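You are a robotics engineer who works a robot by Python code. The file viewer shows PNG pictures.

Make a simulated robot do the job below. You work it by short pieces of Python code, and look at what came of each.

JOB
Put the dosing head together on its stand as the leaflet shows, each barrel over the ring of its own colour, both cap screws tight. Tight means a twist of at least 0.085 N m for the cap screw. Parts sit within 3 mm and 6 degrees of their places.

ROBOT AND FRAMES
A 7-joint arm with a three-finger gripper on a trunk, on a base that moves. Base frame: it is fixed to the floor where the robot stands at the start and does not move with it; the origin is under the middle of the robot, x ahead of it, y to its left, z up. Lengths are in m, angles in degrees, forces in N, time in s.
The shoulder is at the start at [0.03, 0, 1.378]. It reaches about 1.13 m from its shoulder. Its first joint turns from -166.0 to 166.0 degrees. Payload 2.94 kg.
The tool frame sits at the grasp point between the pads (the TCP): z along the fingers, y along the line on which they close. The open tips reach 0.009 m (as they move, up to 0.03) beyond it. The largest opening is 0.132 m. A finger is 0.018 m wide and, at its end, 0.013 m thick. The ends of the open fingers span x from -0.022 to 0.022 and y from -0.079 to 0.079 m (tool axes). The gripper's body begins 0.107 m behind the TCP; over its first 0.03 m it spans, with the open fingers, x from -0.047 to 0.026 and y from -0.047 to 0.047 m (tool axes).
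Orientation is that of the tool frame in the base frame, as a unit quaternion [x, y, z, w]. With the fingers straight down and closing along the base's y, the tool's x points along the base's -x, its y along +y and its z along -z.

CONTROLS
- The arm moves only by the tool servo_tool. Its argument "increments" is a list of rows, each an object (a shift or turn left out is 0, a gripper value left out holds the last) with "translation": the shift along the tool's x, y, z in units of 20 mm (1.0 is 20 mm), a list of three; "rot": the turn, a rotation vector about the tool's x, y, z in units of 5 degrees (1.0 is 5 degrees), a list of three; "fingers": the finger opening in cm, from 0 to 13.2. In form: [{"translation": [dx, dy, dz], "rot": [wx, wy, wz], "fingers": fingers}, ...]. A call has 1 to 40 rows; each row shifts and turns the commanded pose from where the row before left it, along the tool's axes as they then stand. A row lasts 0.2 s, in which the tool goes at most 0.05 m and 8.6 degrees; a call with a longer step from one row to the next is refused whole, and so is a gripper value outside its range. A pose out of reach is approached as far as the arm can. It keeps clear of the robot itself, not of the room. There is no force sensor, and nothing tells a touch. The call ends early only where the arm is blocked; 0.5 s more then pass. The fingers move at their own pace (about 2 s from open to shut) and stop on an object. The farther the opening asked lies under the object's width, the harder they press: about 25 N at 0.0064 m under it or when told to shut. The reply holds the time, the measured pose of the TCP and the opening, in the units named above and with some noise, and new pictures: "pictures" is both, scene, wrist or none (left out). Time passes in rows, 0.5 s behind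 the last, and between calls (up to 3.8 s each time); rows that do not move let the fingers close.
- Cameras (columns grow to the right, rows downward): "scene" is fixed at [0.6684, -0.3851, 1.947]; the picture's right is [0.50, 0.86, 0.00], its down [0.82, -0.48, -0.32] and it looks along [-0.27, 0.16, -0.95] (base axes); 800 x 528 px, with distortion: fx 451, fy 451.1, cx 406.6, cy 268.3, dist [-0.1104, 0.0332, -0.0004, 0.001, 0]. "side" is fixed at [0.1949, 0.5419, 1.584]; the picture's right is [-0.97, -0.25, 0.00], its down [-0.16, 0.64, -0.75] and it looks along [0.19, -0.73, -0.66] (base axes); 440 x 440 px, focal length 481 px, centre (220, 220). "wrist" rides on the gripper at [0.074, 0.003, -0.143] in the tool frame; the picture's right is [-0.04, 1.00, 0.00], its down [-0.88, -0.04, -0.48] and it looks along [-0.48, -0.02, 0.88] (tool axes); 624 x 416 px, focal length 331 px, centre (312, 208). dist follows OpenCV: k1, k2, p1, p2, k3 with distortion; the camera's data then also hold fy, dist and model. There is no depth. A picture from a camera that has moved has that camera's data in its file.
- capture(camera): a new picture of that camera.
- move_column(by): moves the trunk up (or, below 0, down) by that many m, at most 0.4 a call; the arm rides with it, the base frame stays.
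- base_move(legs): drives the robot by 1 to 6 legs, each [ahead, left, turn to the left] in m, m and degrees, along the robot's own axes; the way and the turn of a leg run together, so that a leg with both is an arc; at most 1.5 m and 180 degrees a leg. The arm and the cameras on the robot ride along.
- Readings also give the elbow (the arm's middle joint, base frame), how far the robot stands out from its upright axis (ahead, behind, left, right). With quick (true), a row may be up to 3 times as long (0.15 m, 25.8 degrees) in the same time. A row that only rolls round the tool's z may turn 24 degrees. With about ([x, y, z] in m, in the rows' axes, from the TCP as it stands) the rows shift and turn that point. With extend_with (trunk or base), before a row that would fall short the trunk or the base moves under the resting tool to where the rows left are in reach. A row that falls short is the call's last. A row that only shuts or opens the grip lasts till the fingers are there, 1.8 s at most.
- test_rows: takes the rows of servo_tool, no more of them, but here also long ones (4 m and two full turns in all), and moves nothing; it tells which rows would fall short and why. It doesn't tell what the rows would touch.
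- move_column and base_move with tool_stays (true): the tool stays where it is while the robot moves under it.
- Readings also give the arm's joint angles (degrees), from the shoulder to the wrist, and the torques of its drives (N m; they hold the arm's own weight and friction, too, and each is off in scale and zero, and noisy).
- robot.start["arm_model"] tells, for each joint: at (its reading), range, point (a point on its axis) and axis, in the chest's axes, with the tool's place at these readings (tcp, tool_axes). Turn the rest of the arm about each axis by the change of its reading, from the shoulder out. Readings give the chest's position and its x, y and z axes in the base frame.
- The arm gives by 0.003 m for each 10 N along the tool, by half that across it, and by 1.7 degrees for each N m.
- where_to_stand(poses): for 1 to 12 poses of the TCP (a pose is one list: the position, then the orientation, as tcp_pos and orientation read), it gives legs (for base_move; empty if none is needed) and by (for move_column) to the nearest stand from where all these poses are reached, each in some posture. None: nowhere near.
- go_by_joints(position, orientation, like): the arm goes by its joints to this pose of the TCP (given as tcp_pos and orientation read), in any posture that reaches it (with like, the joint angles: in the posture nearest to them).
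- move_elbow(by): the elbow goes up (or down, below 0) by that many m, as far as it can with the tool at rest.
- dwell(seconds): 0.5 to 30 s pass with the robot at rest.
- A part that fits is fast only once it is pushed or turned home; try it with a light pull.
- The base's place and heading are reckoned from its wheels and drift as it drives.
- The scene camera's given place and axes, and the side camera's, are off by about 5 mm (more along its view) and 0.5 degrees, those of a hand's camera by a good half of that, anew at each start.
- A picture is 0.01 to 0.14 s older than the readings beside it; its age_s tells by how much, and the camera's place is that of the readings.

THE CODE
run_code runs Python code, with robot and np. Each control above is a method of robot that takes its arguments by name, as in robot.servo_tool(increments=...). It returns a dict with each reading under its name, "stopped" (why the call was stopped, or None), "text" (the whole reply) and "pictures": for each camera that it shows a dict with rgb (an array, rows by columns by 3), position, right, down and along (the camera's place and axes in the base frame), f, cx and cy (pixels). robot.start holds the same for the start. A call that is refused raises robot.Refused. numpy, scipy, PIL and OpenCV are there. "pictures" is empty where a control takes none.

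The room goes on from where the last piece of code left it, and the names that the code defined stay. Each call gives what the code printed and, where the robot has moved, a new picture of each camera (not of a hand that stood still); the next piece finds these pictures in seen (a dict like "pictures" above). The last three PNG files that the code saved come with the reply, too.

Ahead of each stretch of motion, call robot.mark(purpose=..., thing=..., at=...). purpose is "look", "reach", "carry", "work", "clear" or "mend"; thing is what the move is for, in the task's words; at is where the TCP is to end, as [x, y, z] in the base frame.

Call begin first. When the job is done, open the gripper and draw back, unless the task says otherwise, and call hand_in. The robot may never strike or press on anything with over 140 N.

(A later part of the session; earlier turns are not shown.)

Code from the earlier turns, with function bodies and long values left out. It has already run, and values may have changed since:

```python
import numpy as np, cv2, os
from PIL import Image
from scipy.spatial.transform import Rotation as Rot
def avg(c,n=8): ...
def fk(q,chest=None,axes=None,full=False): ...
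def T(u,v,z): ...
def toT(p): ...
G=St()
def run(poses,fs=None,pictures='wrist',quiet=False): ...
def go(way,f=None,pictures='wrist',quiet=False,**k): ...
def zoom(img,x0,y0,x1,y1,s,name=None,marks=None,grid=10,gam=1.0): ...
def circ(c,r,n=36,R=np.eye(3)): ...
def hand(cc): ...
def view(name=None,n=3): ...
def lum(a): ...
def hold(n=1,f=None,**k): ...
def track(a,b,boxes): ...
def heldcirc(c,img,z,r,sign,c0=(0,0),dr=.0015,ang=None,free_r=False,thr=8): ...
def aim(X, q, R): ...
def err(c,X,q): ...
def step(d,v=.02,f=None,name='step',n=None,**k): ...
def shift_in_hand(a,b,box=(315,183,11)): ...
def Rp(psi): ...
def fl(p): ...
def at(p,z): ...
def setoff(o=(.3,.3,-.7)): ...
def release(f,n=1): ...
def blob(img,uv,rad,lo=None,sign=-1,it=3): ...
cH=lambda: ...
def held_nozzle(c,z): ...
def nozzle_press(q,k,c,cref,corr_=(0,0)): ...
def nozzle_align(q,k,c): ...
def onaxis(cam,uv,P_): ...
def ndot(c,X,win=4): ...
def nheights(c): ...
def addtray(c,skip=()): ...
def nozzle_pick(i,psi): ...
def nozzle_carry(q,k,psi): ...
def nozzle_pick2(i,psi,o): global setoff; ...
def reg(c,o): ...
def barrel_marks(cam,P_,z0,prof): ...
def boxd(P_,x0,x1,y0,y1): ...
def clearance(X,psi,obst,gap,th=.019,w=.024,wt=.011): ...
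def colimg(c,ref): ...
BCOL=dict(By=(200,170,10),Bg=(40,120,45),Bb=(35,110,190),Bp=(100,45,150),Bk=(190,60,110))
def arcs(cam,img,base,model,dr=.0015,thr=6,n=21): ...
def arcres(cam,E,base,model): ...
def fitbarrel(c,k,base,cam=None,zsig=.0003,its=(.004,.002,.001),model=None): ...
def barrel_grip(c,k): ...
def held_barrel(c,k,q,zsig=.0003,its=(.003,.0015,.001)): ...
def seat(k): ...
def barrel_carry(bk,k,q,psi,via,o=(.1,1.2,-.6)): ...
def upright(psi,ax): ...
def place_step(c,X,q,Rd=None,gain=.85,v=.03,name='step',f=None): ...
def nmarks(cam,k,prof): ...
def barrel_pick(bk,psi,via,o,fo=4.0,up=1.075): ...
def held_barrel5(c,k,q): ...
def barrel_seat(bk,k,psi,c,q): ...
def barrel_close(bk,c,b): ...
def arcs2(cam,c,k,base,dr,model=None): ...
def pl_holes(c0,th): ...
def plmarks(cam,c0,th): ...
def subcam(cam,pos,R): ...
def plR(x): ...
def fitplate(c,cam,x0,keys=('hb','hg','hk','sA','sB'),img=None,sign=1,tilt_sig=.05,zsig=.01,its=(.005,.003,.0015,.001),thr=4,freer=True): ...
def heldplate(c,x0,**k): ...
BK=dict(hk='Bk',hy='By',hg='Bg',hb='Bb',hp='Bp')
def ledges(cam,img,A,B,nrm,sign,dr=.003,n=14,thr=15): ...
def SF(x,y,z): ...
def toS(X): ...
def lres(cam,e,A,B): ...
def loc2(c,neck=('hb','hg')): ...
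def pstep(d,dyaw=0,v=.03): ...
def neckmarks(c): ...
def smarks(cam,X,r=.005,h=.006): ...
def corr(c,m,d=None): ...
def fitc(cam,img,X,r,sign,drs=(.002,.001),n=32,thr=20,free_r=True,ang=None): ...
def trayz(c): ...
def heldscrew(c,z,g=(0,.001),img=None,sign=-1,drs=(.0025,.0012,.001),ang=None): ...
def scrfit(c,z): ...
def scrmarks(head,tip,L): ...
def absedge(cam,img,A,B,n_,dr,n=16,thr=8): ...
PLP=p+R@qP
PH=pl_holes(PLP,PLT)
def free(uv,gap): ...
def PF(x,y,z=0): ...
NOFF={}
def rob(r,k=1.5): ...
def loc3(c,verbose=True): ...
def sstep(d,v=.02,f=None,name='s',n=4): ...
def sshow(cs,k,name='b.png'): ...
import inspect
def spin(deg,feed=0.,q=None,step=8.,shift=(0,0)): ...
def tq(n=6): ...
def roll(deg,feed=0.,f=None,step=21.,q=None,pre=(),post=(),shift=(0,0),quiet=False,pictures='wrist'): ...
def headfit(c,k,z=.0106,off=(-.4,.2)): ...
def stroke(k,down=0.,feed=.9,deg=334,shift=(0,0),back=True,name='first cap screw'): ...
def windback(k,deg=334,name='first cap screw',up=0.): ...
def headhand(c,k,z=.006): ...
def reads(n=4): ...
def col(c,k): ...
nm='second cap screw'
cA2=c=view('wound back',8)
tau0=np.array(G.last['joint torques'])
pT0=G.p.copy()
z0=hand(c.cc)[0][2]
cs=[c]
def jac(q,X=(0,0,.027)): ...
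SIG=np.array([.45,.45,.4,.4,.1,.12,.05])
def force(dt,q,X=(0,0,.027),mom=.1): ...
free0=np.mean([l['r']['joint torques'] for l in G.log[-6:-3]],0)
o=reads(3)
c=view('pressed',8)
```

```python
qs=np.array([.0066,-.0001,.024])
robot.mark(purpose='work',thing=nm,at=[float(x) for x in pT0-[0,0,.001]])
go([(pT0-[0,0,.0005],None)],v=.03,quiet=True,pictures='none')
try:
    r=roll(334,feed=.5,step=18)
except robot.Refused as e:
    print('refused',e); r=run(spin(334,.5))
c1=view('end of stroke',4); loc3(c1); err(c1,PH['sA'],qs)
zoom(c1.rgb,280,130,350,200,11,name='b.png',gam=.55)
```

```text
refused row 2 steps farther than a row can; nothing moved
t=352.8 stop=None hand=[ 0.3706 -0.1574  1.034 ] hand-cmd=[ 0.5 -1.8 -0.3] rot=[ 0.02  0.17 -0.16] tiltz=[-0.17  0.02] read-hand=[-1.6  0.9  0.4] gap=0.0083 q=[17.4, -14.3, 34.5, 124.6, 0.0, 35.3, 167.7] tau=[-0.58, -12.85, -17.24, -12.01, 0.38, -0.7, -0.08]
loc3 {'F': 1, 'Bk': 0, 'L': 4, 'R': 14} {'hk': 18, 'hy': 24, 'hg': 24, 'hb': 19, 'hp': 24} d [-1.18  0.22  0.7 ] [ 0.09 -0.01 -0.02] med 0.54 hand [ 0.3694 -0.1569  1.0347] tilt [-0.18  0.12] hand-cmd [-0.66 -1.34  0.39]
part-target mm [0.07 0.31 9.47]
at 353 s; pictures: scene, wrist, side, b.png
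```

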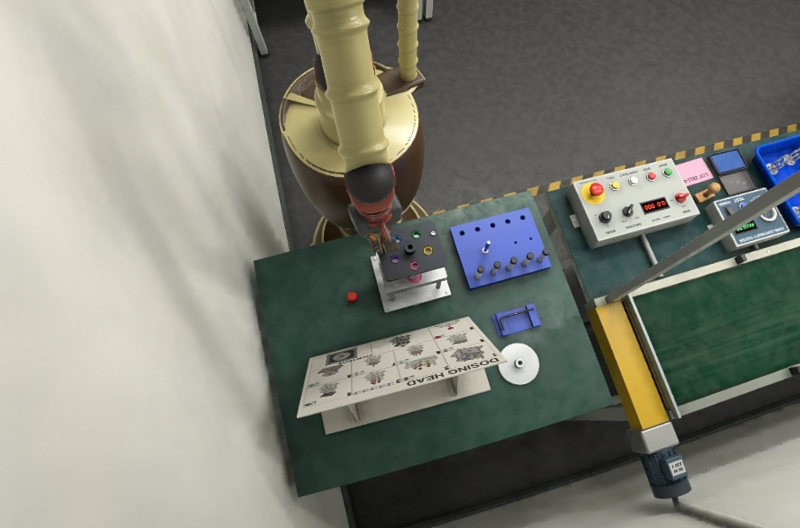

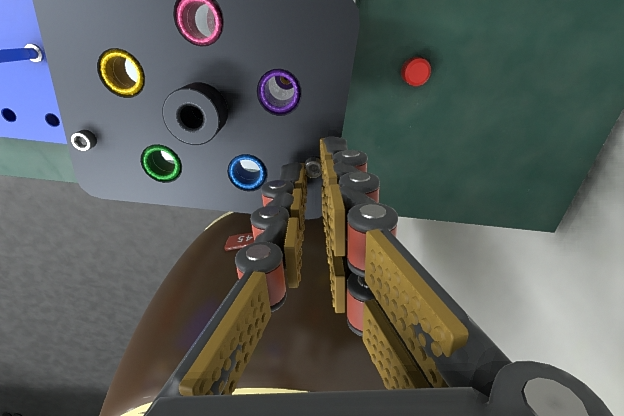

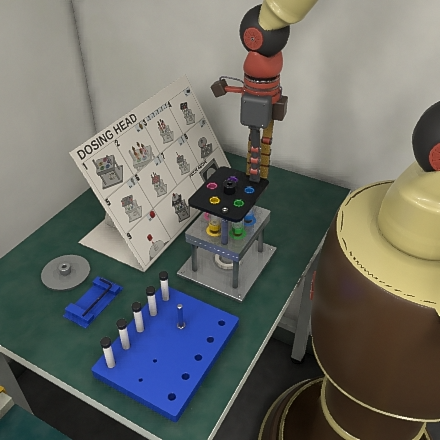

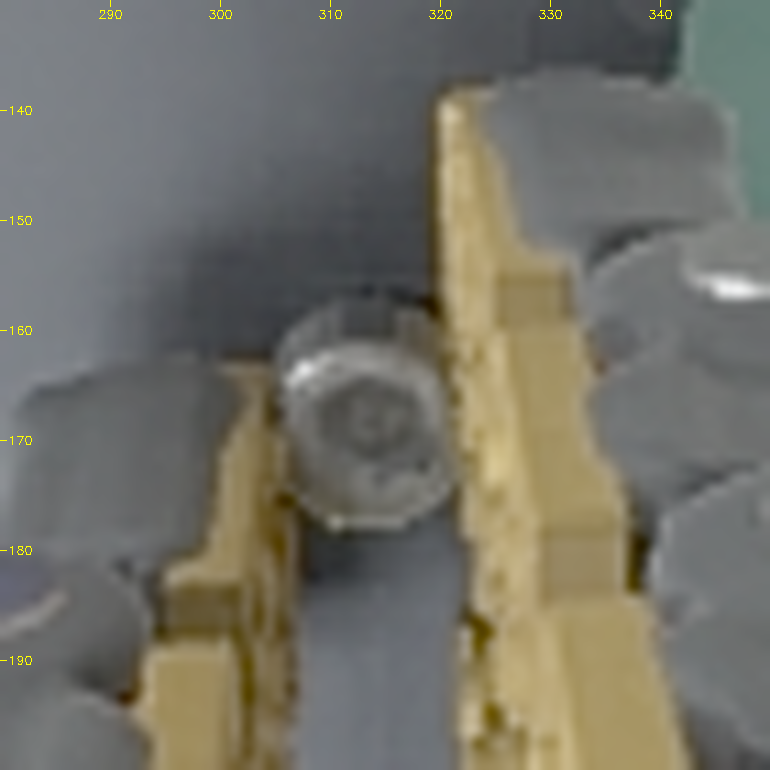

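```python
qn=np.array([-0.0003,0.0016,0.0248]); dt=np.array([qs[0]-qn[0],qs[1]-qn[1],0])/.02/2; qs=qn
robot.mark(purpose='work',thing=nm+' (wind back for the next turn)',at=[float(x) for x in G.p+G.R@dt*.04])
r=roll(-334,feed=.4,pre=[{'fingers':2.0},{'translation':[float(x) for x in dt]},{'translation':[float(x) for x in dt]}])
cA3=c=view('wound back',8); loc3(c); e=err(c,PH['sA'],qs); h=headfit(c,'sA',off=(-.3,.53))
Image.fromarray(np.hstack([zoom(k.rgb,302,160,334,196,12,gam=.7) for k in (cA2,c)])).save('b.png')
```

```text
t=357.9 stop=None hand=[ 0.3778 -0.1534  1.0346] hand-cmd=[ 0.5 -0.5  0.7] rot=[ 0.13 -0.1   0.59] tiltz=[0.1  0.13] read-hand=[-1.1  0.9  0.7] gap=0.0201 q=[16.9, -13.2, 34.2, 123.9, 0.3, 35.0, -166.8] tau=[0.59, -11.79, -15.46, -9.63, 0.07, 0.11, 0.02]
loc3 {'F': 0, 'Bk': 18, 'L': 12, 'R': 16} {'hk': 24, 'hy': 24, 'hg': 23, 'hp': 24} d [-0.25 -0.39 -0.4 ] [ 0.06 -0.04 -0.12] med 0.56 hand [ 0.3777 -0.1535  1.0342] tilt [0.13 0.2 ] hand-cmd [ 0.4 -0.6  0.3]
part-target mm [1.27 1.1  8.18]
head [ 0.61  0.26 10.6 ] r 4.45 rms 0.11 px [319.3  183.71] z on axis 8.5 miss px [ 0.03 -0.01]
at 358 s; pictures: scene, wrist, side, b.png
```

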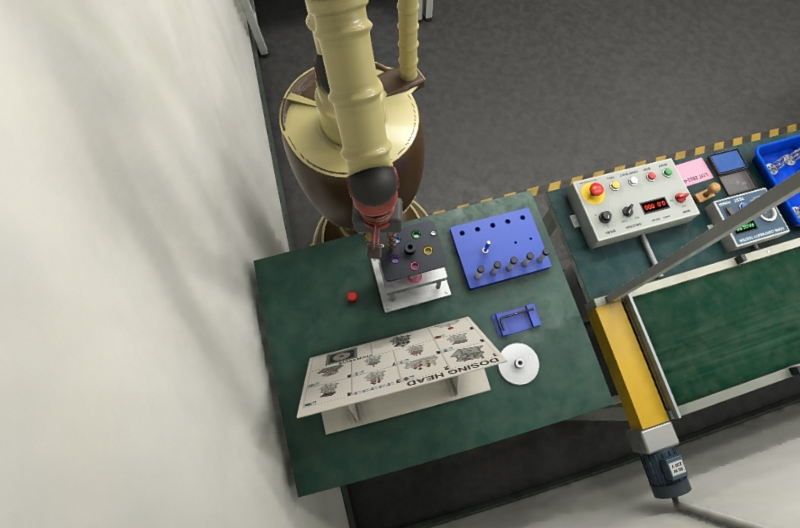

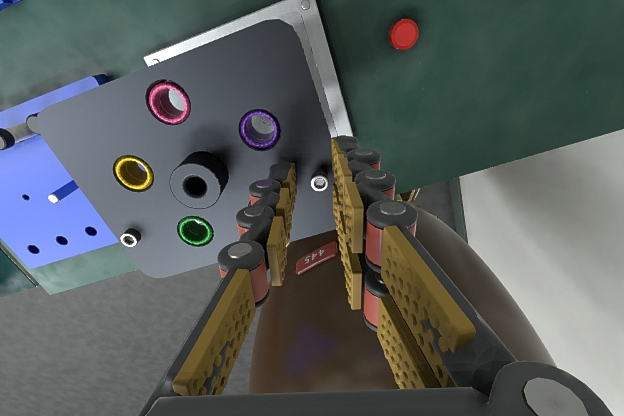

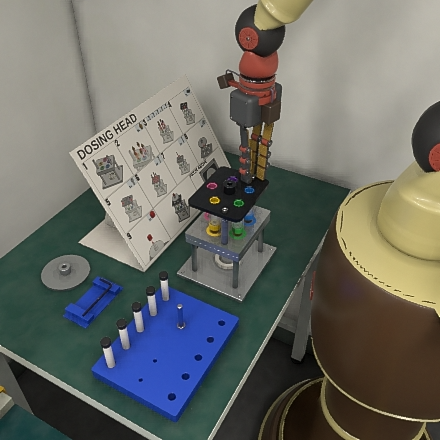

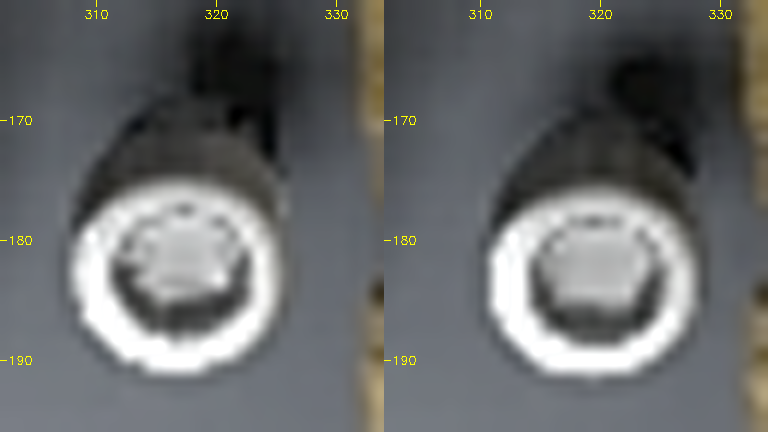

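```python
def wb(up=0.):
    robot.mark(purpose='work',thing=nm+' (wind back for the next turn)',at=[float(x) for x in G.p])
    r=roll(-334,feed=-up,pre=[{'fingers':2.0}]); c=view('wound back',8); loc3(c); err(c,PH['sA'],qs); headfit(c,'sA',off=(-.3,.53)); return c
c1=stroke('sA',down=.4,feed=.7,shift=(-.6,-.3),name=nm)
cA4=c=wb(up=.3)
if c1.gap>.004:
    c1=stroke('sA',down=0,feed=.5,name=nm)
Image.fromarray(np.hstack([zoom(k.rgb,302,160,334,196,12,gam=.7) for k in (cA3,cA4,c1)])).save('b.png')
```

```text
t=363.3 stop=None hand=[ 0.3756 -0.154   1.0343] hand-cmd=[-0.4 -1.   1.5] rot=[ 0.11 -0.2   0.17] tiltz=[0.2  0.11] read-hand=[-1.6  0.7 -1.6] gap=0.0052 q=[17.1, -13.5, 34.3, 124.2, 0.2, 34.7, 167.4] tau=[1.06, -11.52, -16.1, -9.95, 0.12, 0.4, 0.03]
loc3 {'F': 1, 'Bk': 2, 'L': 4, 'R': 13} {'hk': 24, 'hy': 24, 'hg': 24, 'hb': 15, 'hp': 24} d [-0.45 -0.43 -0.89] [ 0.04 -0.03 -0.04] med 0.58 hand [ 0.3752 -0.1543  1.0334] tilt [0.21 0.15] hand-cmd [-0.78 -1.3   0.59]
t=367.9 stop=None hand=[ 0.3752 -0.1529  1.0351] hand-cmd=[-1.5  0.3  2. ] rot=[-0.32  0.01  0.35] tiltz=[-0.01 -0.32] read-hand=[-1.  -0.6  0.6] gap=0.0202 q=[16.7, -13.4, 34.0, 124.4, -0.4, 35.0, -165.8] tau=[0.55, -10.75, -15.38, -9.71, 0.08, -0.12, -0.02]
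loc3 {'F': 0, 'Bk': 17, 'L': 13, 'R': 15} {'hk': 24, 'hy': 24, 'hg': 24, 'hp': 24} d [-0.91 -0.72 -0.51] [ 0.05 -0.01 -0.06] med 0.57 hand [ 0.3743 -0.1534  1.0346] tilt [-0.01 -0.27] hand-cmd [-2.37 -0.26  1.48]
part-target mm [-2.17  0.94  8.58]
head [ 0.87  0.27 10.6 ] r 4.44 rms 0.1 px [316.84 177.38] z on axis 7.8 miss px [-0.12 -0.  ]
t=373.2 stop=None hand=[ 0.3748 -0.153   1.0348] hand-cmd=[-1.1  0.   2.2] rot=[0.05 0.15 0.07] tiltz=[-0.15  0.05] read-hand=[-0.3 -0.3 -0.6] gap=0.0053 q=[16.8, -13.3, 34.1, 124.2, -0.1, 35.1, 168.1] tau=[-0.69, -11.29, -15.53, -9.53, 0.39, 0.23, -0.1]
loc3 {'F': 1, 'Bk': 2, 'L': 4, 'R': 14} {'hk': 24, 'hy': 24, 'hg': 24, 'hb': 15, 'hp': 24} d [ 0.45 -1.35 -0.51] [ 0.02 -0.05 -0.06] med 0.58 hand [ 0.3754 -0.1542  1.0342] tilt [-0.11  0.08] hand-cmd [-0.58 -1.18  1.59]
at 373 s; pictures: scene, wrist, side, b.png
```

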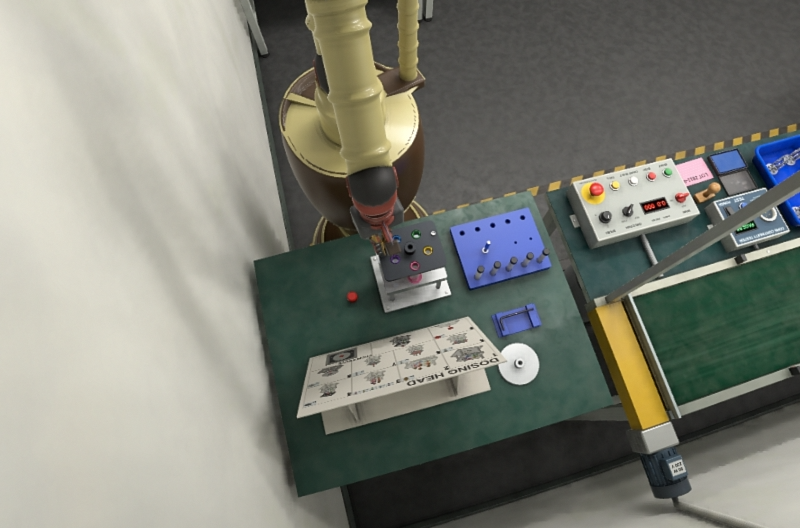

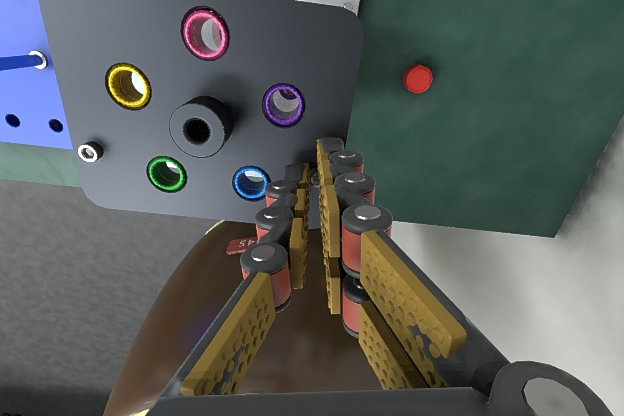

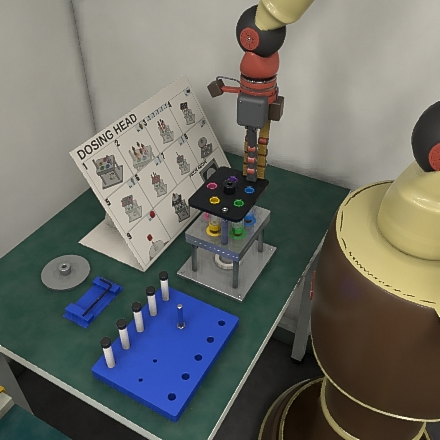

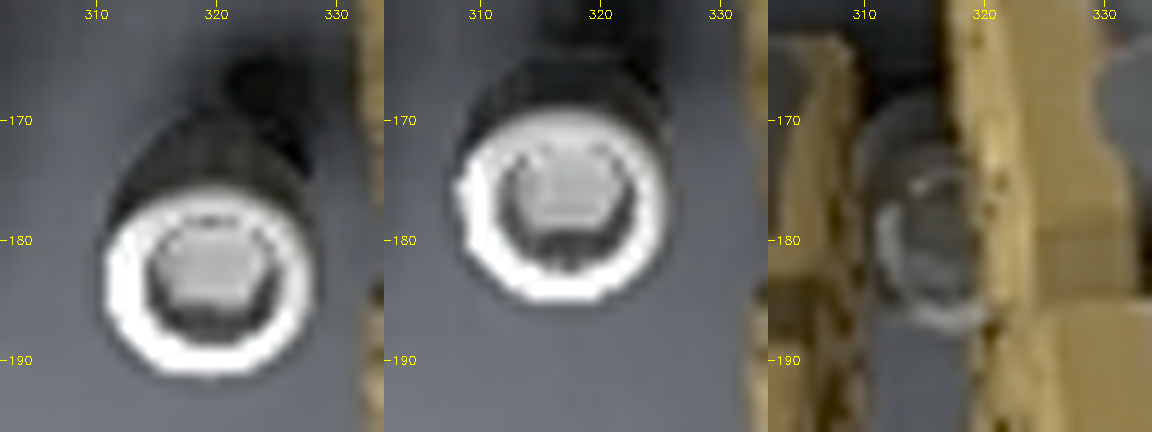

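```python
qn=np.array([.0058,0,.025]); dt=np.array([qs[0]-qn[0],qs[1]-qn[1],0])/.02/2
robot.mark(purpose='work',thing=nm+' (wind back for the last turn)',at=[float(x) for x in G.p])
r=roll(-334,feed=0.,pre=[{'fingers':2.0}],quiet=True,pictures='none')
r=go([(G.p+G.R@dt*.04-[0,0,.0004],None)],1.7,v=.025)
qs=qn
cA5=c=view('off-centre',8); loc3(c); headfit(c,'sA',off=(-.3,.53)); headhand(c,'sA',.0068)
print(force(np.array(G.last['joint torques'])-free0,G.last['joint angles']))
zoom(c.rgb,280,130,350,200,11,name='b.png',gam=.55)
```

```text
t=379.3 stop=None hand=[ 0.3699 -0.1545  1.0334] hand-cmd=[-0.4 -1.5  1.2] rot=[ 0.16 -0.13  0.44] tiltz=[0.13 0.16] read-hand=[-0.5  1.8 -1.6] gap=0.0169 q=[17.1, -13.9, 34.3, 125.0, 0.4, 34.5, -166.8] tau=[0.09, -10.62, -15.29, -9.77, 0.01, 0.09, 0.0]
loc3 {'F': 0, 'Bk': 8, 'L': 14, 'R': 16} {'hk': 24, 'hy': 24, 'hg': 24, 'hp': 24} d [-0.33  0.55 -1.12] [ 0.05 -0.01 -0.07] med 0.54 hand [ 0.3696 -0.1538  1.0323] tilt [0.12 0.22] hand-cmd [-0.75 -0.75  0.09]
head [ 1.28 -0.05 10.6 ] r 4.4 rms 0.1 px [314.16 170.43] z on axis 6.45 miss px [ 0.13 -0.02]
head rel hole [-0.18  0.42  6.8 ] r 4.51 rms 0.11 n 32 in hand [ 6.17  0.19 24.29]
[-0.22 -0.15 -0.13  0.01  0.03 -0.02]
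at 379 s; pictures: scene, wrist, side, b.png
```

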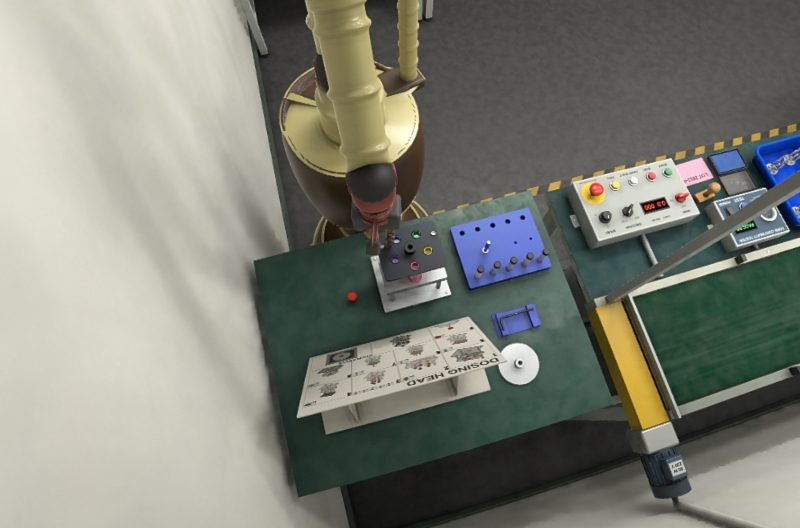

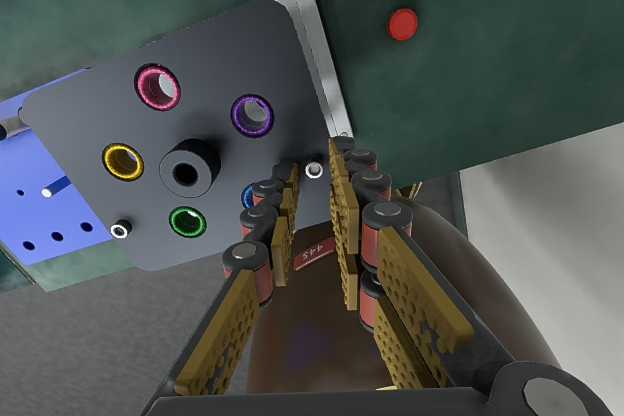

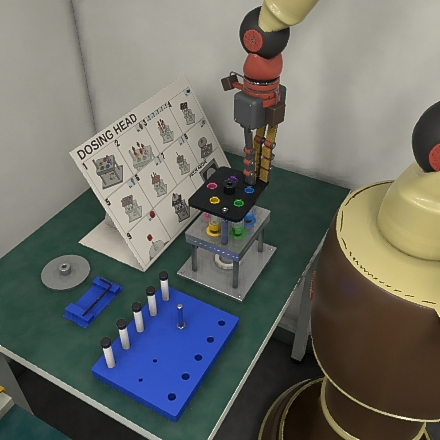

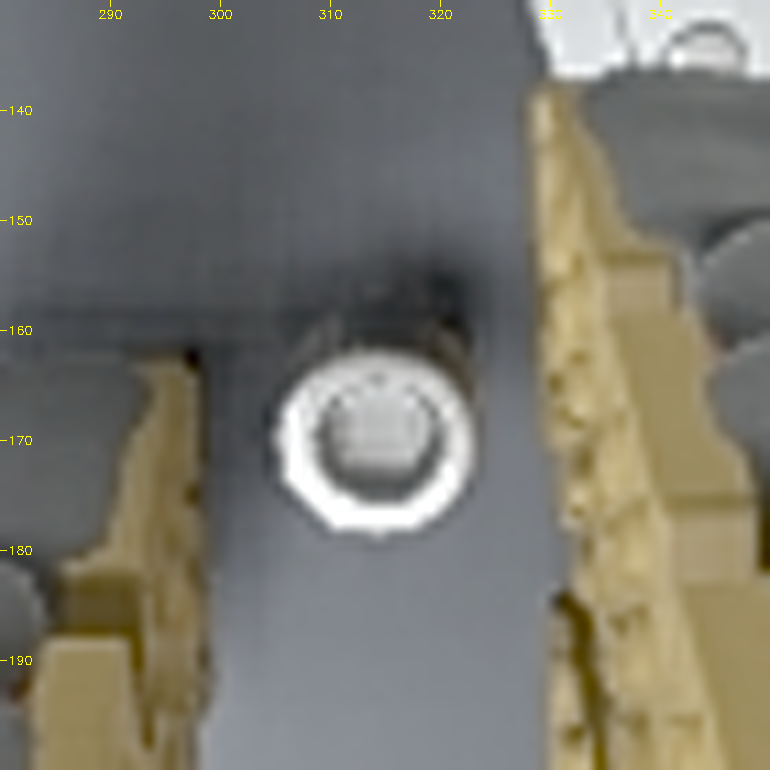

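```python
robot.mark(purpose='work',thing=nm+' (tighten)',at=[float(x) for x in G.p])
r=hold(3,0.,quiet=True); c=view('tighten',6); cs=[c]; print(r['finger_gap'],r['joint torques'])
qh=np.array([.0062,0,0])
def twist(angs,q=qh):
    A=G.p+G.R@q; P=[]
    for a in np.cumsum(angs):
        R=G.R@Rot.from_euler('z',a,degrees=True).as_matrix(); P.append((A-R@q,R))
    return run(P,quiet=True)
tot=0
for i in range(3):
    r=twist([5,8,8,8,8,8]); tot+=45; c=view('tighten',6); p,R=loc3(c,False); cs.append(c)
    print(tot,r['time'],r['stopped'],'gap',r['finger_gap'],'J7',r['joint angles'][6],r['joint torques'],toT(p),np.round(toT(p-G.p)*1e3,2))
    if r['joint torques'][6]>.08 or r['finger_gap']<.007: break
Image.fromarray(np.hstack([zoom(k.rgb,301,154,327,184,12,gam=.7) for k in cs])).save('b.png')
```

```text
0.0095 [-0.64, -10.08, -15.04, -9.67, 0.4, 0.08, -0.12]
45 382.3 None gap 0.0095 J7 -119.9 [-0.99, -11.11, -15.27, -10.06, 0.38, -0.35, -0.06] [ 0.3722 -0.1499  1.0322] [-1.16 -0.54  0.02]
90 383.8 None gap 0.0095 J7 -76.2 [1.6, -9.79, -13.26, -8.14, -0.31, 0.28, -0.09] [ 0.3765 -0.1496  1.0331] [-1.52 -0.82  0.93]
135 385.3 None gap 0.0095 J7 -31.2 [0.35, -11.15, -14.57, -9.35, 0.0, -0.02, -0.07] [ 0.3805 -0.1524  1.0321] [-1.22 -0.68 -0.09]
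at 385 s; pictures: scene, wrist, side, b.png
```

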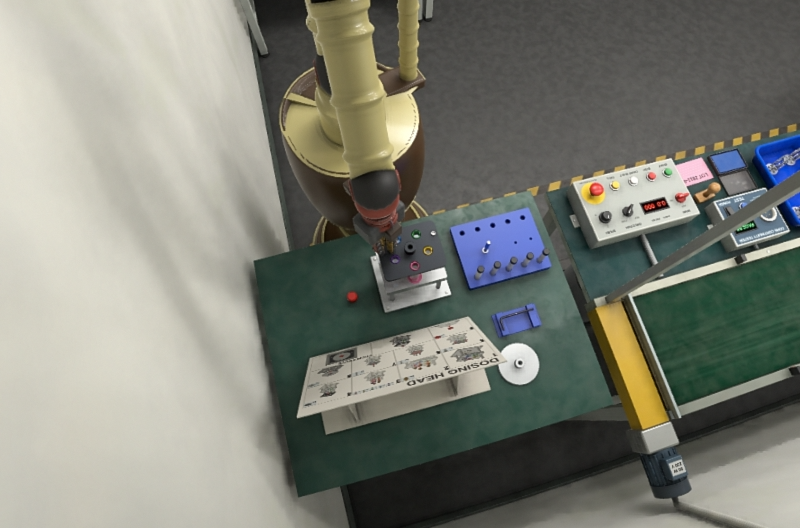

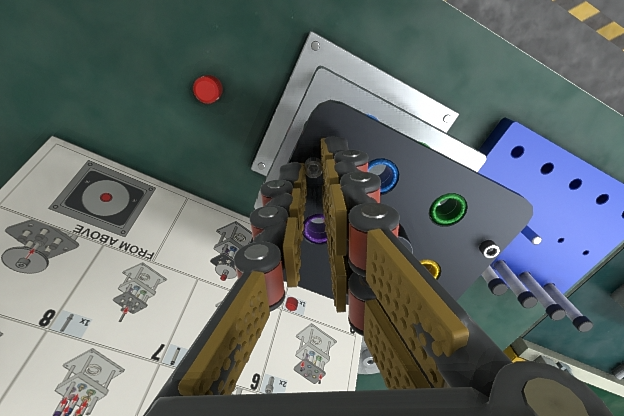

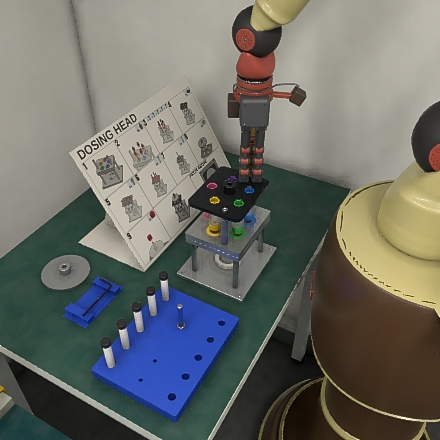

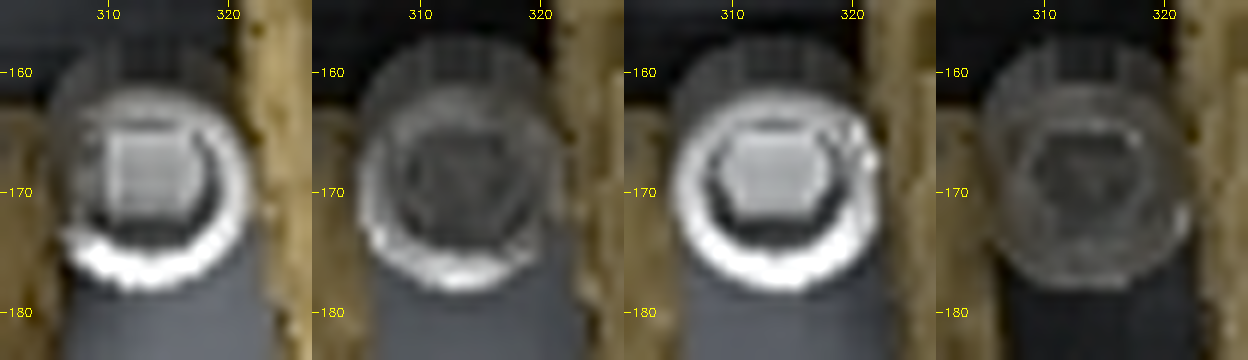

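```python
for i in range(2):
    r=twist([5,8,8,8,8]); tot+=37; c=view('tighten',10); p,R=loc3(c,False); cs.append(c)
    print(tot,r['time'],r['stopped'],'gap',r['finger_gap'],'J7',r['joint angles'][6],r['joint torques'],toT(p),np.round(toT(p-G.p)*1e3,2))
    if r['joint torques'][6]>.06 or abs(r['finger_gap']-.0095)>.0003: break
def norm(c):
    a=c.f32[156:182,301:327].mean(2); a=(a-np.percentile(a,3))/(np.percentile(a[6:20,6:20],97)-np.percentile(a,3)); return np.array(Image.fromarray((np.clip(a,0,1)*255).astype(np.uint8)).resize((312,312),Image.BICUBIC))
Image.fromarray(np.hstack([norm(k) for k in cs[-4:]])).save('b.png')
```

```text
172 386.6 None gap 0.0095 J7 5.8 [0.67, -10.12, -13.59, -8.67, 0.19, 0.08, -0.05] [ 0.3818 -0.1568  1.0336] [-0.69 -1.22  1.43]
209 388.0 None gap 0.0087 J7 40.9 [0.7, -11.17, -14.23, -8.36, -0.32, 0.27, 0.08] [ 0.3792 -0.16    1.0336] [-1.47 -0.92  1.36]
at 388 s; pictures: scene, wrist, side, b.png
```

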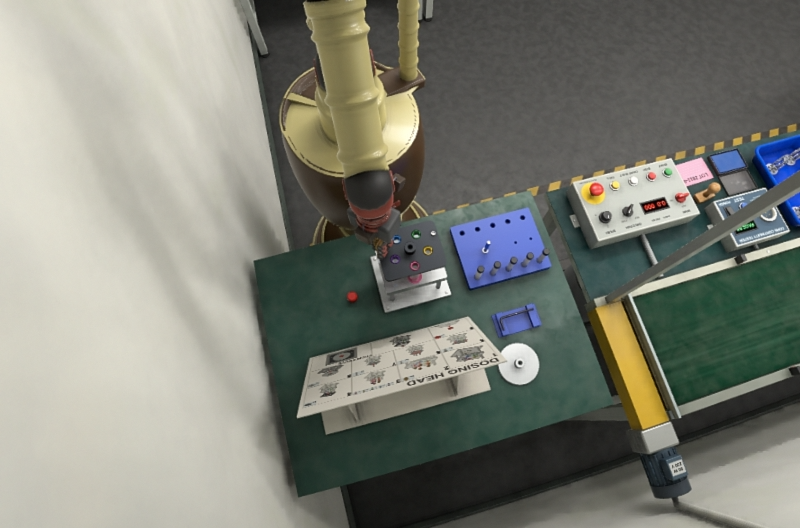

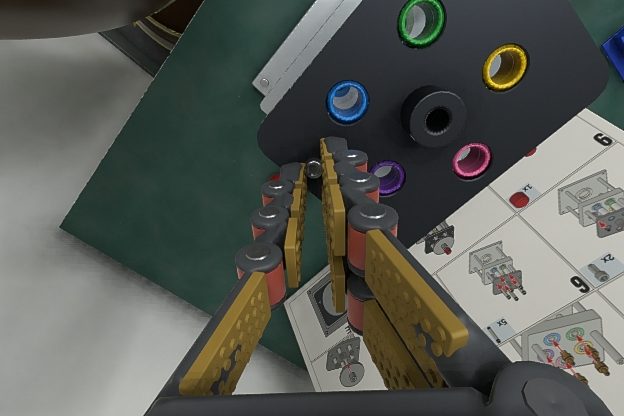

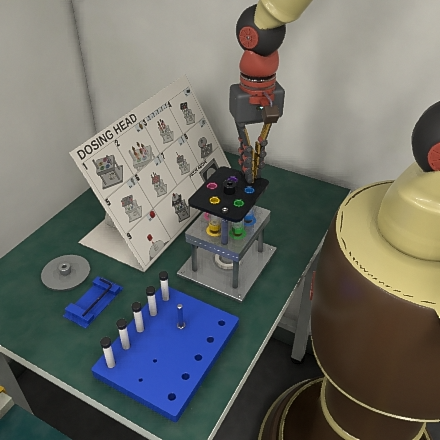

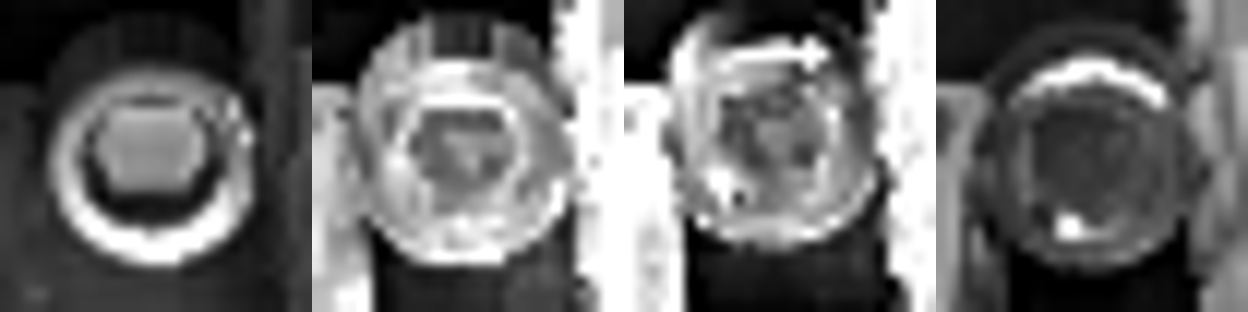

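```python
r=twist([7,8,8]); tot+=23; print(r['finger_gap'],r['joint angles'][6],r['joint torques'])
c=view('tighten',10); p,R=loc3(c); cs.append(c)
o=reads(2)
Image.fromarray(np.hstack([norm(k) for k in cs[-4:]])).save('b.png')
```

```text
0.0096 63.4 [2.95, -11.07, -14.77, -8.71, -0.86, 0.2, 0.04]
loc3 {'F': 13, 'Bk': 22, 'L': 1, 'R': 0} {'hk': 24, 'hy': 9, 'hb': 24, 'hp': 24} d [-1.17  0.43  0.32] [ 0.08  0.07 -0.08] med 0.61 hand [ 0.3768 -0.1598  1.0332] tilt [-0.18  0.39] hand-cmd [-1.87  0.65  0.96]
J7 [0.02 0.  ] mean [  2.9   -10.955 -14.64   -8.635  -1.05    0.245   0.01    9.6  ]
at 390 s; pictures: scene, wrist, side, b.png
```

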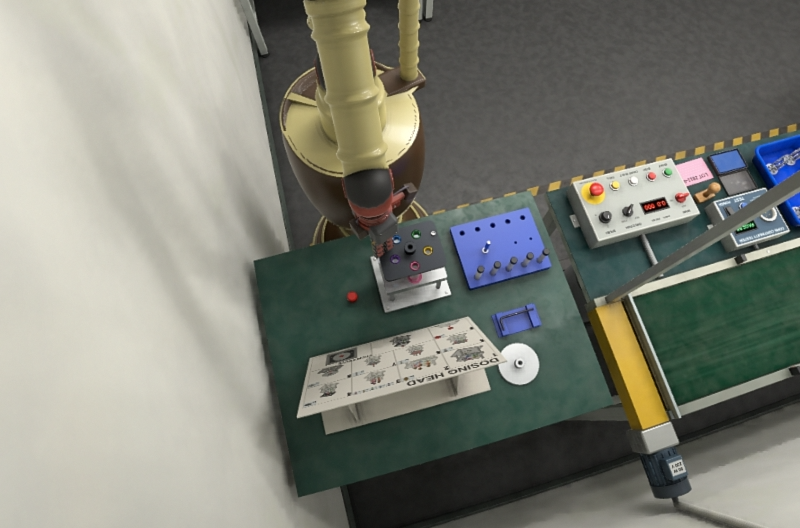

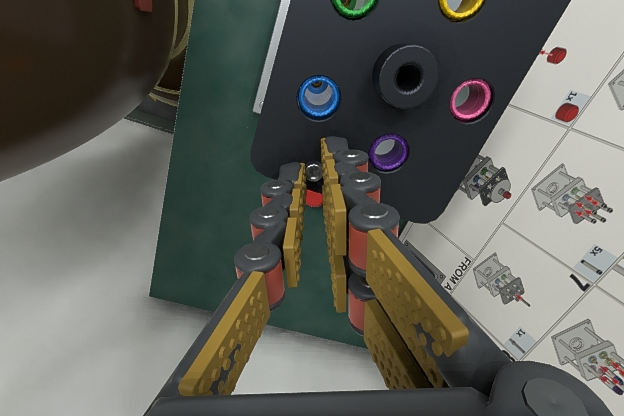

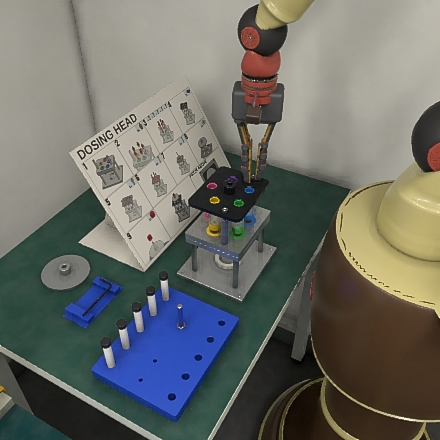

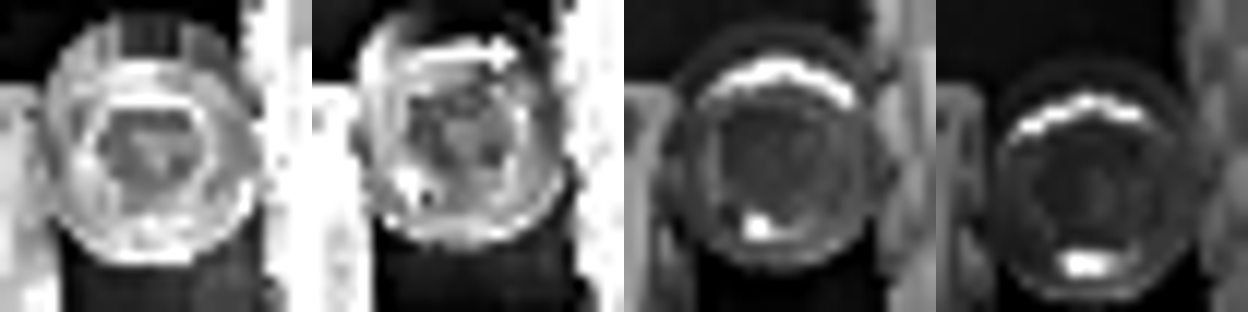

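```python
print({k:toT(v) for k,v in G.L.items()}); print({k:toT(v) for k,v in PH.items()}); print(NOFF, BK, BCOL)
v=[k for k in G.views if k.name=='s1 hover'][0]
zoom(v.rgb,70,80,240,280,5,name='a.png',gam=.8)
s=avg('side',10); zoom(s['rgb'],90,260,200,380,8,name='b.png',gam=.8)
v=G.views[-1]; zoom(v.rgb,480,130,624,340,5,name='c.png')
```

```text
{'b0': array([ 0.3274, -0.1755,  0.8083]), 'b1': array([ 0.3265, -0.016 ,  0.8092]), 'l0': array([0.4502, 0.071 , 0.8887]), 'l1': array([0.4502, 0.1146, 0.8896]), 'l3': array([0.4518, 0.2048, 0.8862]), 'l4': array([0.4511, 0.2492, 0.8865]), 'n0': array([0.3217, 0.0707, 0.8405]), 'n1': array([0.3212, 0.1143, 0.8414]), 'n2': array([0.3214, 0.1585, 0.8406]), 'n3': array([0.3211, 0.2024, 0.8406]), 'n4': array([0.3209, 0.2463, 0.8406]), 'pA': array([ 0.3754, -0.1555,  0.9931]), 'pB': array([ 0.3746, -0.0357,  0.9936]), 'rod': array([0.3859, 0.115 , 0.8788]), 's0': array([0.3865, 0.2031, 0.825 ]), 's1': array([0.3862, 0.2471, 0.825 ]), 'By': array([ 0.2983, -0.2363,  0.8677]), 'Bp': array([ 0.5734, -0.4608,  0.8677]), 'Bk': array([ 0.7534, -0.4427,  0.8677]), 'Bg': array([ 0.8038, -0.1273,  0.8677]), 'Bb': array([ 0.8049, -0.0078,  0.8677])}
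{'hk': array([ 0.4375, -0.0957,  1.0012]), 'hy': array([ 0.4097, -0.0578,  1.0012]), 'hg': array([ 0.365 , -0.0725,  1.0012]), 'hb': array([ 0.3652, -0.1195,  1.0012]), 'hp': array([ 0.41  , -0.1338,  1.0012]), 'sA': array([ 0.3757, -0.1559,  1.0012]), 'sB': array([ 0.3752, -0.0359,  1.0012])}
{} {'hk': 'Bk', 'hy': 'By', 'hg': 'Bg', 'hb': 'Bb', 'hp': 'Bp'} {'By': (200, 170, 10), 'Bg': (40, 120, 45), 'Bb': (35, 110, 190), 'Bp': (100, 45, 150), 'Bk': (190, 60, 110)}
at 390 s; pictures: a.png, b.png, c.png
```

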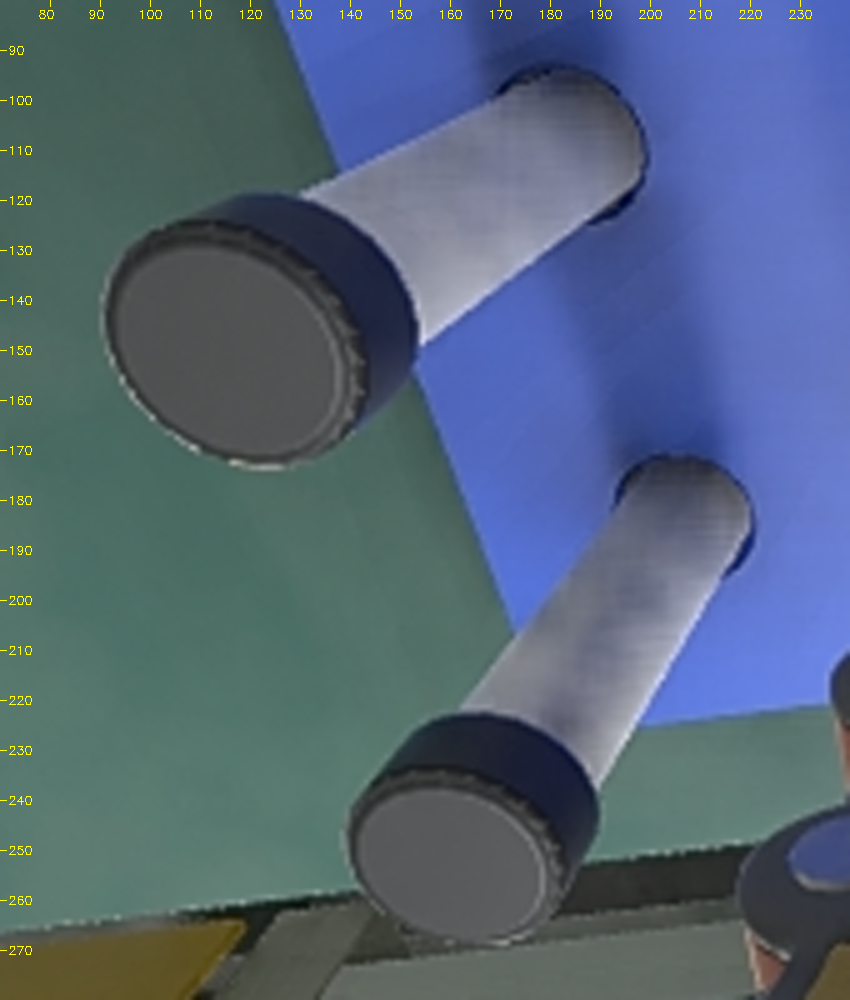

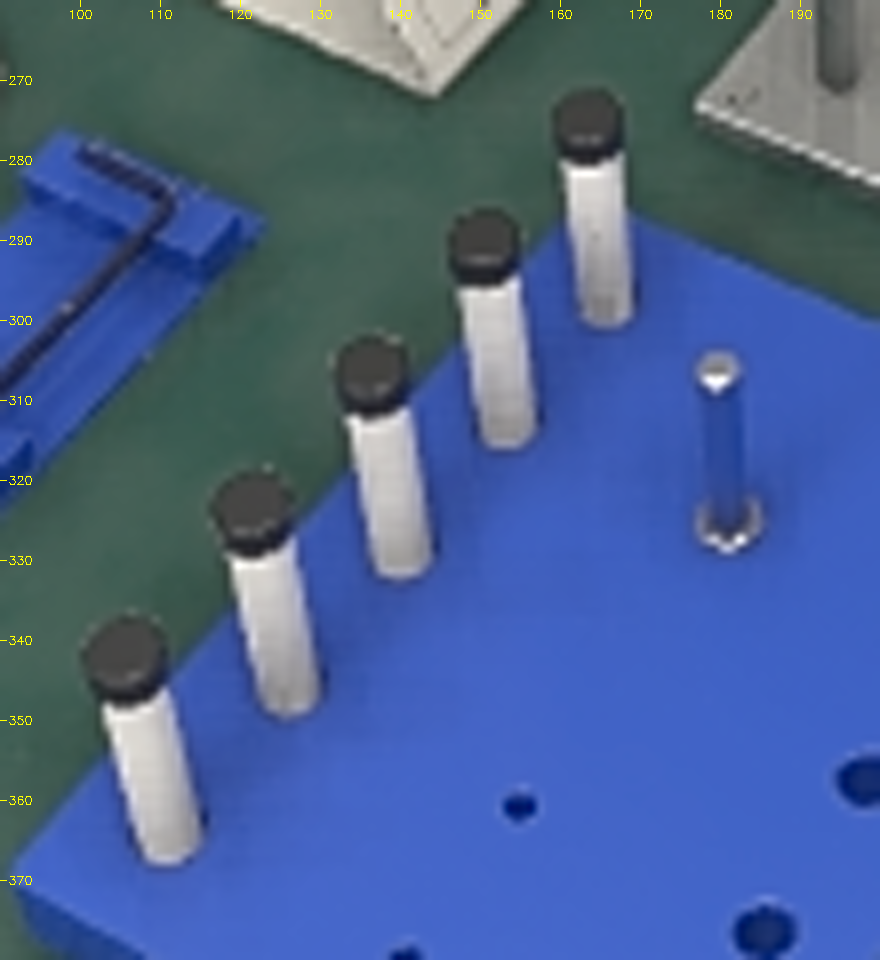

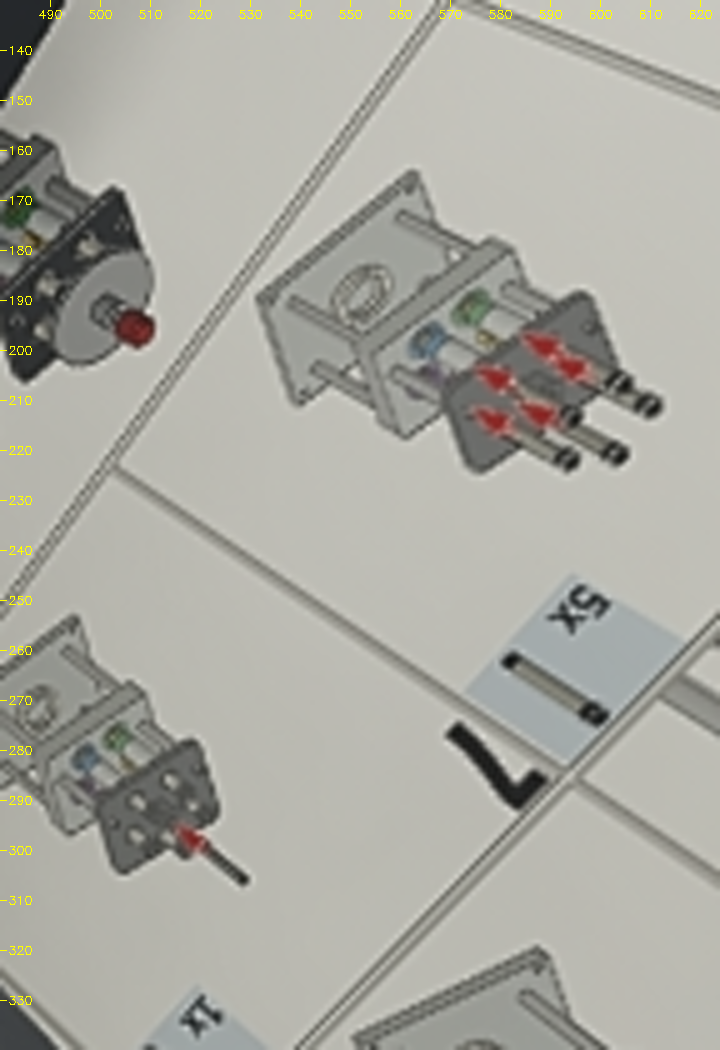

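```python
PV=[.0708,.1147,.1587,.2030,.2470]
names=['s0 hover','s0 at','s0 out','s1 hover','s1 at','s1 grip']
vs=[v for v in G.views if v.name in names]+[G.views[i] for i in (107,111,113)]
ims=[]
for k,pv in enumerate(PV):
    X=T(.4508,pv+.0005,.889); obs=[]
    for v in vs:
        px=v.cc.proj(X[None])[0]
        if not(25<px[0]<599 and 25<px[1]<391) or not free(px,v.gap): continue
        h=fitc(v.cc,lum(v.f32),X,.0068,-1,drs=(.003,.0012,.0008),thr=6)
        if h is None or len(h[3])<14: continue
        obs.append((v,h)); 
        if k==3 and len(ims)<5:
            a,b=px.astype(int); ims.append(zoom(v.rgb,a-36,b-36,a+36,b+36,4,marks=[h[3]],grid=0)) if a>36 and b>36 else None
        print(k,v.name,toT(h[0]),round(h[1]*1e3,2),round(h[2],2),len(h[3]))
Image.fromarray(np.hstack(ims)).save('a.png')
```

```text
0 scrB [0.4513 0.0718 0.889 ] 7.56 0.09 32
1 scrB [0.4512 0.1159 0.889 ] 7.5 0.1 32
2 s0 hover [0.4513 0.1603 0.889 ] 7.61 0.1 30
2 s0 at [0.4514 0.1601 0.889 ] 7.64 0.08 31
2 s0 out [0.4518 0.1592 0.889 ] 7.65 0.09 31
2 scrB [0.4511 0.1601 0.889 ] 7.49 0.08 32
3 s0 hover [0.4511 0.2045 0.889 ] 7.58 0.07 32
3 s0 at [0.4513 0.2045 0.889 ] 7.62 0.11 30
3 s0 out [0.4516 0.2038 0.889 ] 7.65 0.09 32
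3 s1 hover [0.4517 0.2039 0.889 ] 8.15 0.33 28
3 s1 at [0.4514 0.2035 0.889 ] 7.54 0.11 31
3 s1 grip [0.4521 0.2041 0.889 ] 8.04 0.76 31
4 s1 hover [0.4514 0.2477 0.889 ] 7.66 0.11 30
4 s1 at [0.4511 0.2473 0.889 ] 7.52 0.13 32
4 s1 grip [0.4518 0.2481 0.889 ] 7.65 0.11 32
at 390 s; pictures: a.png
```

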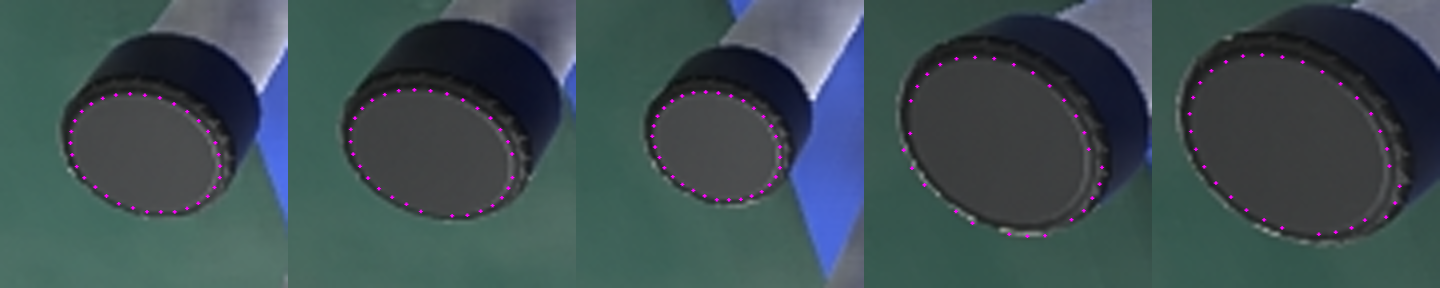

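```python
PL=[T(.4513,.0718+.044*k,.889) for k in range(5)]
v=[k for k in G.views if k.name=='s1 at'][0]
X=T(.4514,.2035,.889); Bs=T(.4505,.2026,.8193)
h=fitc(v.cc,v.f32[...,2]-v.f32[...,0],T(.3865,.2031,.8193),.0035,1,drs=(.003,.0015,.001)); print(toT(h[0]),h[1])
zoom(v.rgb,65,85,210,200,7,name='a.png',gam=.8,marks=[v.cc.proj(circ(X-[0,0,.001],.0089,30)),(v.cc.proj(circ(X-[0,0,.010],.009,30)),(0,255,0)),(v.cc.proj(circ(Bs,.007,24)),(255,255,0))])
order=['hp','hb','hk','hg','hy']
for i,k in enumerate(order):
    ob=[(PH[j],.009) for j in order[:i]]
    ps=np.arange(-180,181,15); cl=np.array([clearance(PH[k],a,ob,.027,th=.015) if ob else 1 for a in ps]); ch=np.array([clearance(PH[k],a,[(PLP,.013)],.027,th=.014) for a in ps])
    print(k,[(int(a),int(round(min(c_*1e3,30))),int(round(h_*1e3))) for a,c_,h_ in zip(ps,cl,ch)])
```

```text
[0.3866 0.2034 0.8193] 0.003617338650995595
hp [(-180, 30, -2), (-165, 30, -1), (-150, 30, -1), (-135, 30, -2), (-120, 30, 3), (-105, 30, 9), (-90, 30, 14), (-75, 30, 9), (-60, 30, 3), (-45, 30, -1), (-30, 30, -7), (-15, 30, -7), (0, 30, -3), (15, 30, -1), (30, 30, -1), (45, 30, -5), (60, 30, -9), (75, 30, -4), (90, 30, 1), (105, 30, 7), (120, 30, 13), (135, 30, 12), (150, 30, 6), (165, 30, -1), (180, 30, -2)]
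hb [(-180, 12, 8), (-165, 7, 13), (-150, 1, 11), (-135, 4, 4), (-120, 8, 0), (-105, 9, -6), (-90, 7, -8), (-75, 2, -3), (-60, 2, -1), (-45, 9, -1), (-30, 13, -4), (-15, 19, -9), (0, 25, -5), (15, 20, 0), (30, 13, 5), (45, 8, 12), (60, 8, 13), (75, 9, 7), (90, 8, 1), (105, 9, -3), (120, 15, -1), (135, 22, -1), (150, 23, -3), (165, 17, 2), (180, 12, 8)]
hk [(-180, 1, 8), (-165, 3, 15), (-150, 10, 11), (-135, 14, 4), (-120, 20, -1), (-105, 24, -2), (-90, 18, -1), (-75, 11, -2), (-60, 8, -2), (-45, 9, 4), (-30, 9, 11), (-15, 7, 15), (0, 10, 8), (15, 16, 2), (30, 23, -2), (45, 22, -9), (60, 15, -6), (75, 11, -2), (90, 5, -1), (105, 1, -2), (120, 5, -6), (135, 9, -9), (150, 9, -2), (165, 6, 2), (180, 1, 8)]
hg [(-180, 10, -5), (-165, 8, -9), (-150, 3, -4), (-135, 1, -1), (-120, 8, -1), (-105, 12, -3), (-90, 18, -8), (-75, 24, -6), (-60, 21, -1), (-45, 14, 4), (-30, 9, 11), (-15, 8, 13), (0, 10, 8), (15, 8, 2), (30, 8, -3), (45, 14, -1), (60, 21, -1), (75, 25, -3), (90, 18, 0), (105, 13, 7), (120, 8, 12), (135, 1, 12), (150, 3, 5), (165, 8, 0), (180, 10, -5)]
hy [(-180, 1, -2), (-165, 6, -7), (-150, 9, -7), (-135, 9, -1), (-120, 6, 3), (-105, 1, 9), (-90, 5, 14), (-75, 9, 10), (-60, 9, 3), (-45, 8, -2), (-30, 12, -1), (-15, 17, -1), (0, 10, -2), (15, 7, -1), (30, 9, 6), (45, 9, 12), (60, 2, 14), (75, 2, 7), (90, 7, 1), (105, 9, -3), (120, 9, -9), (135, 4, -5), (150, 1, -1), (165, 4, -1), (180, 1, -2)]
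at 390 s; pictures: a.png
```

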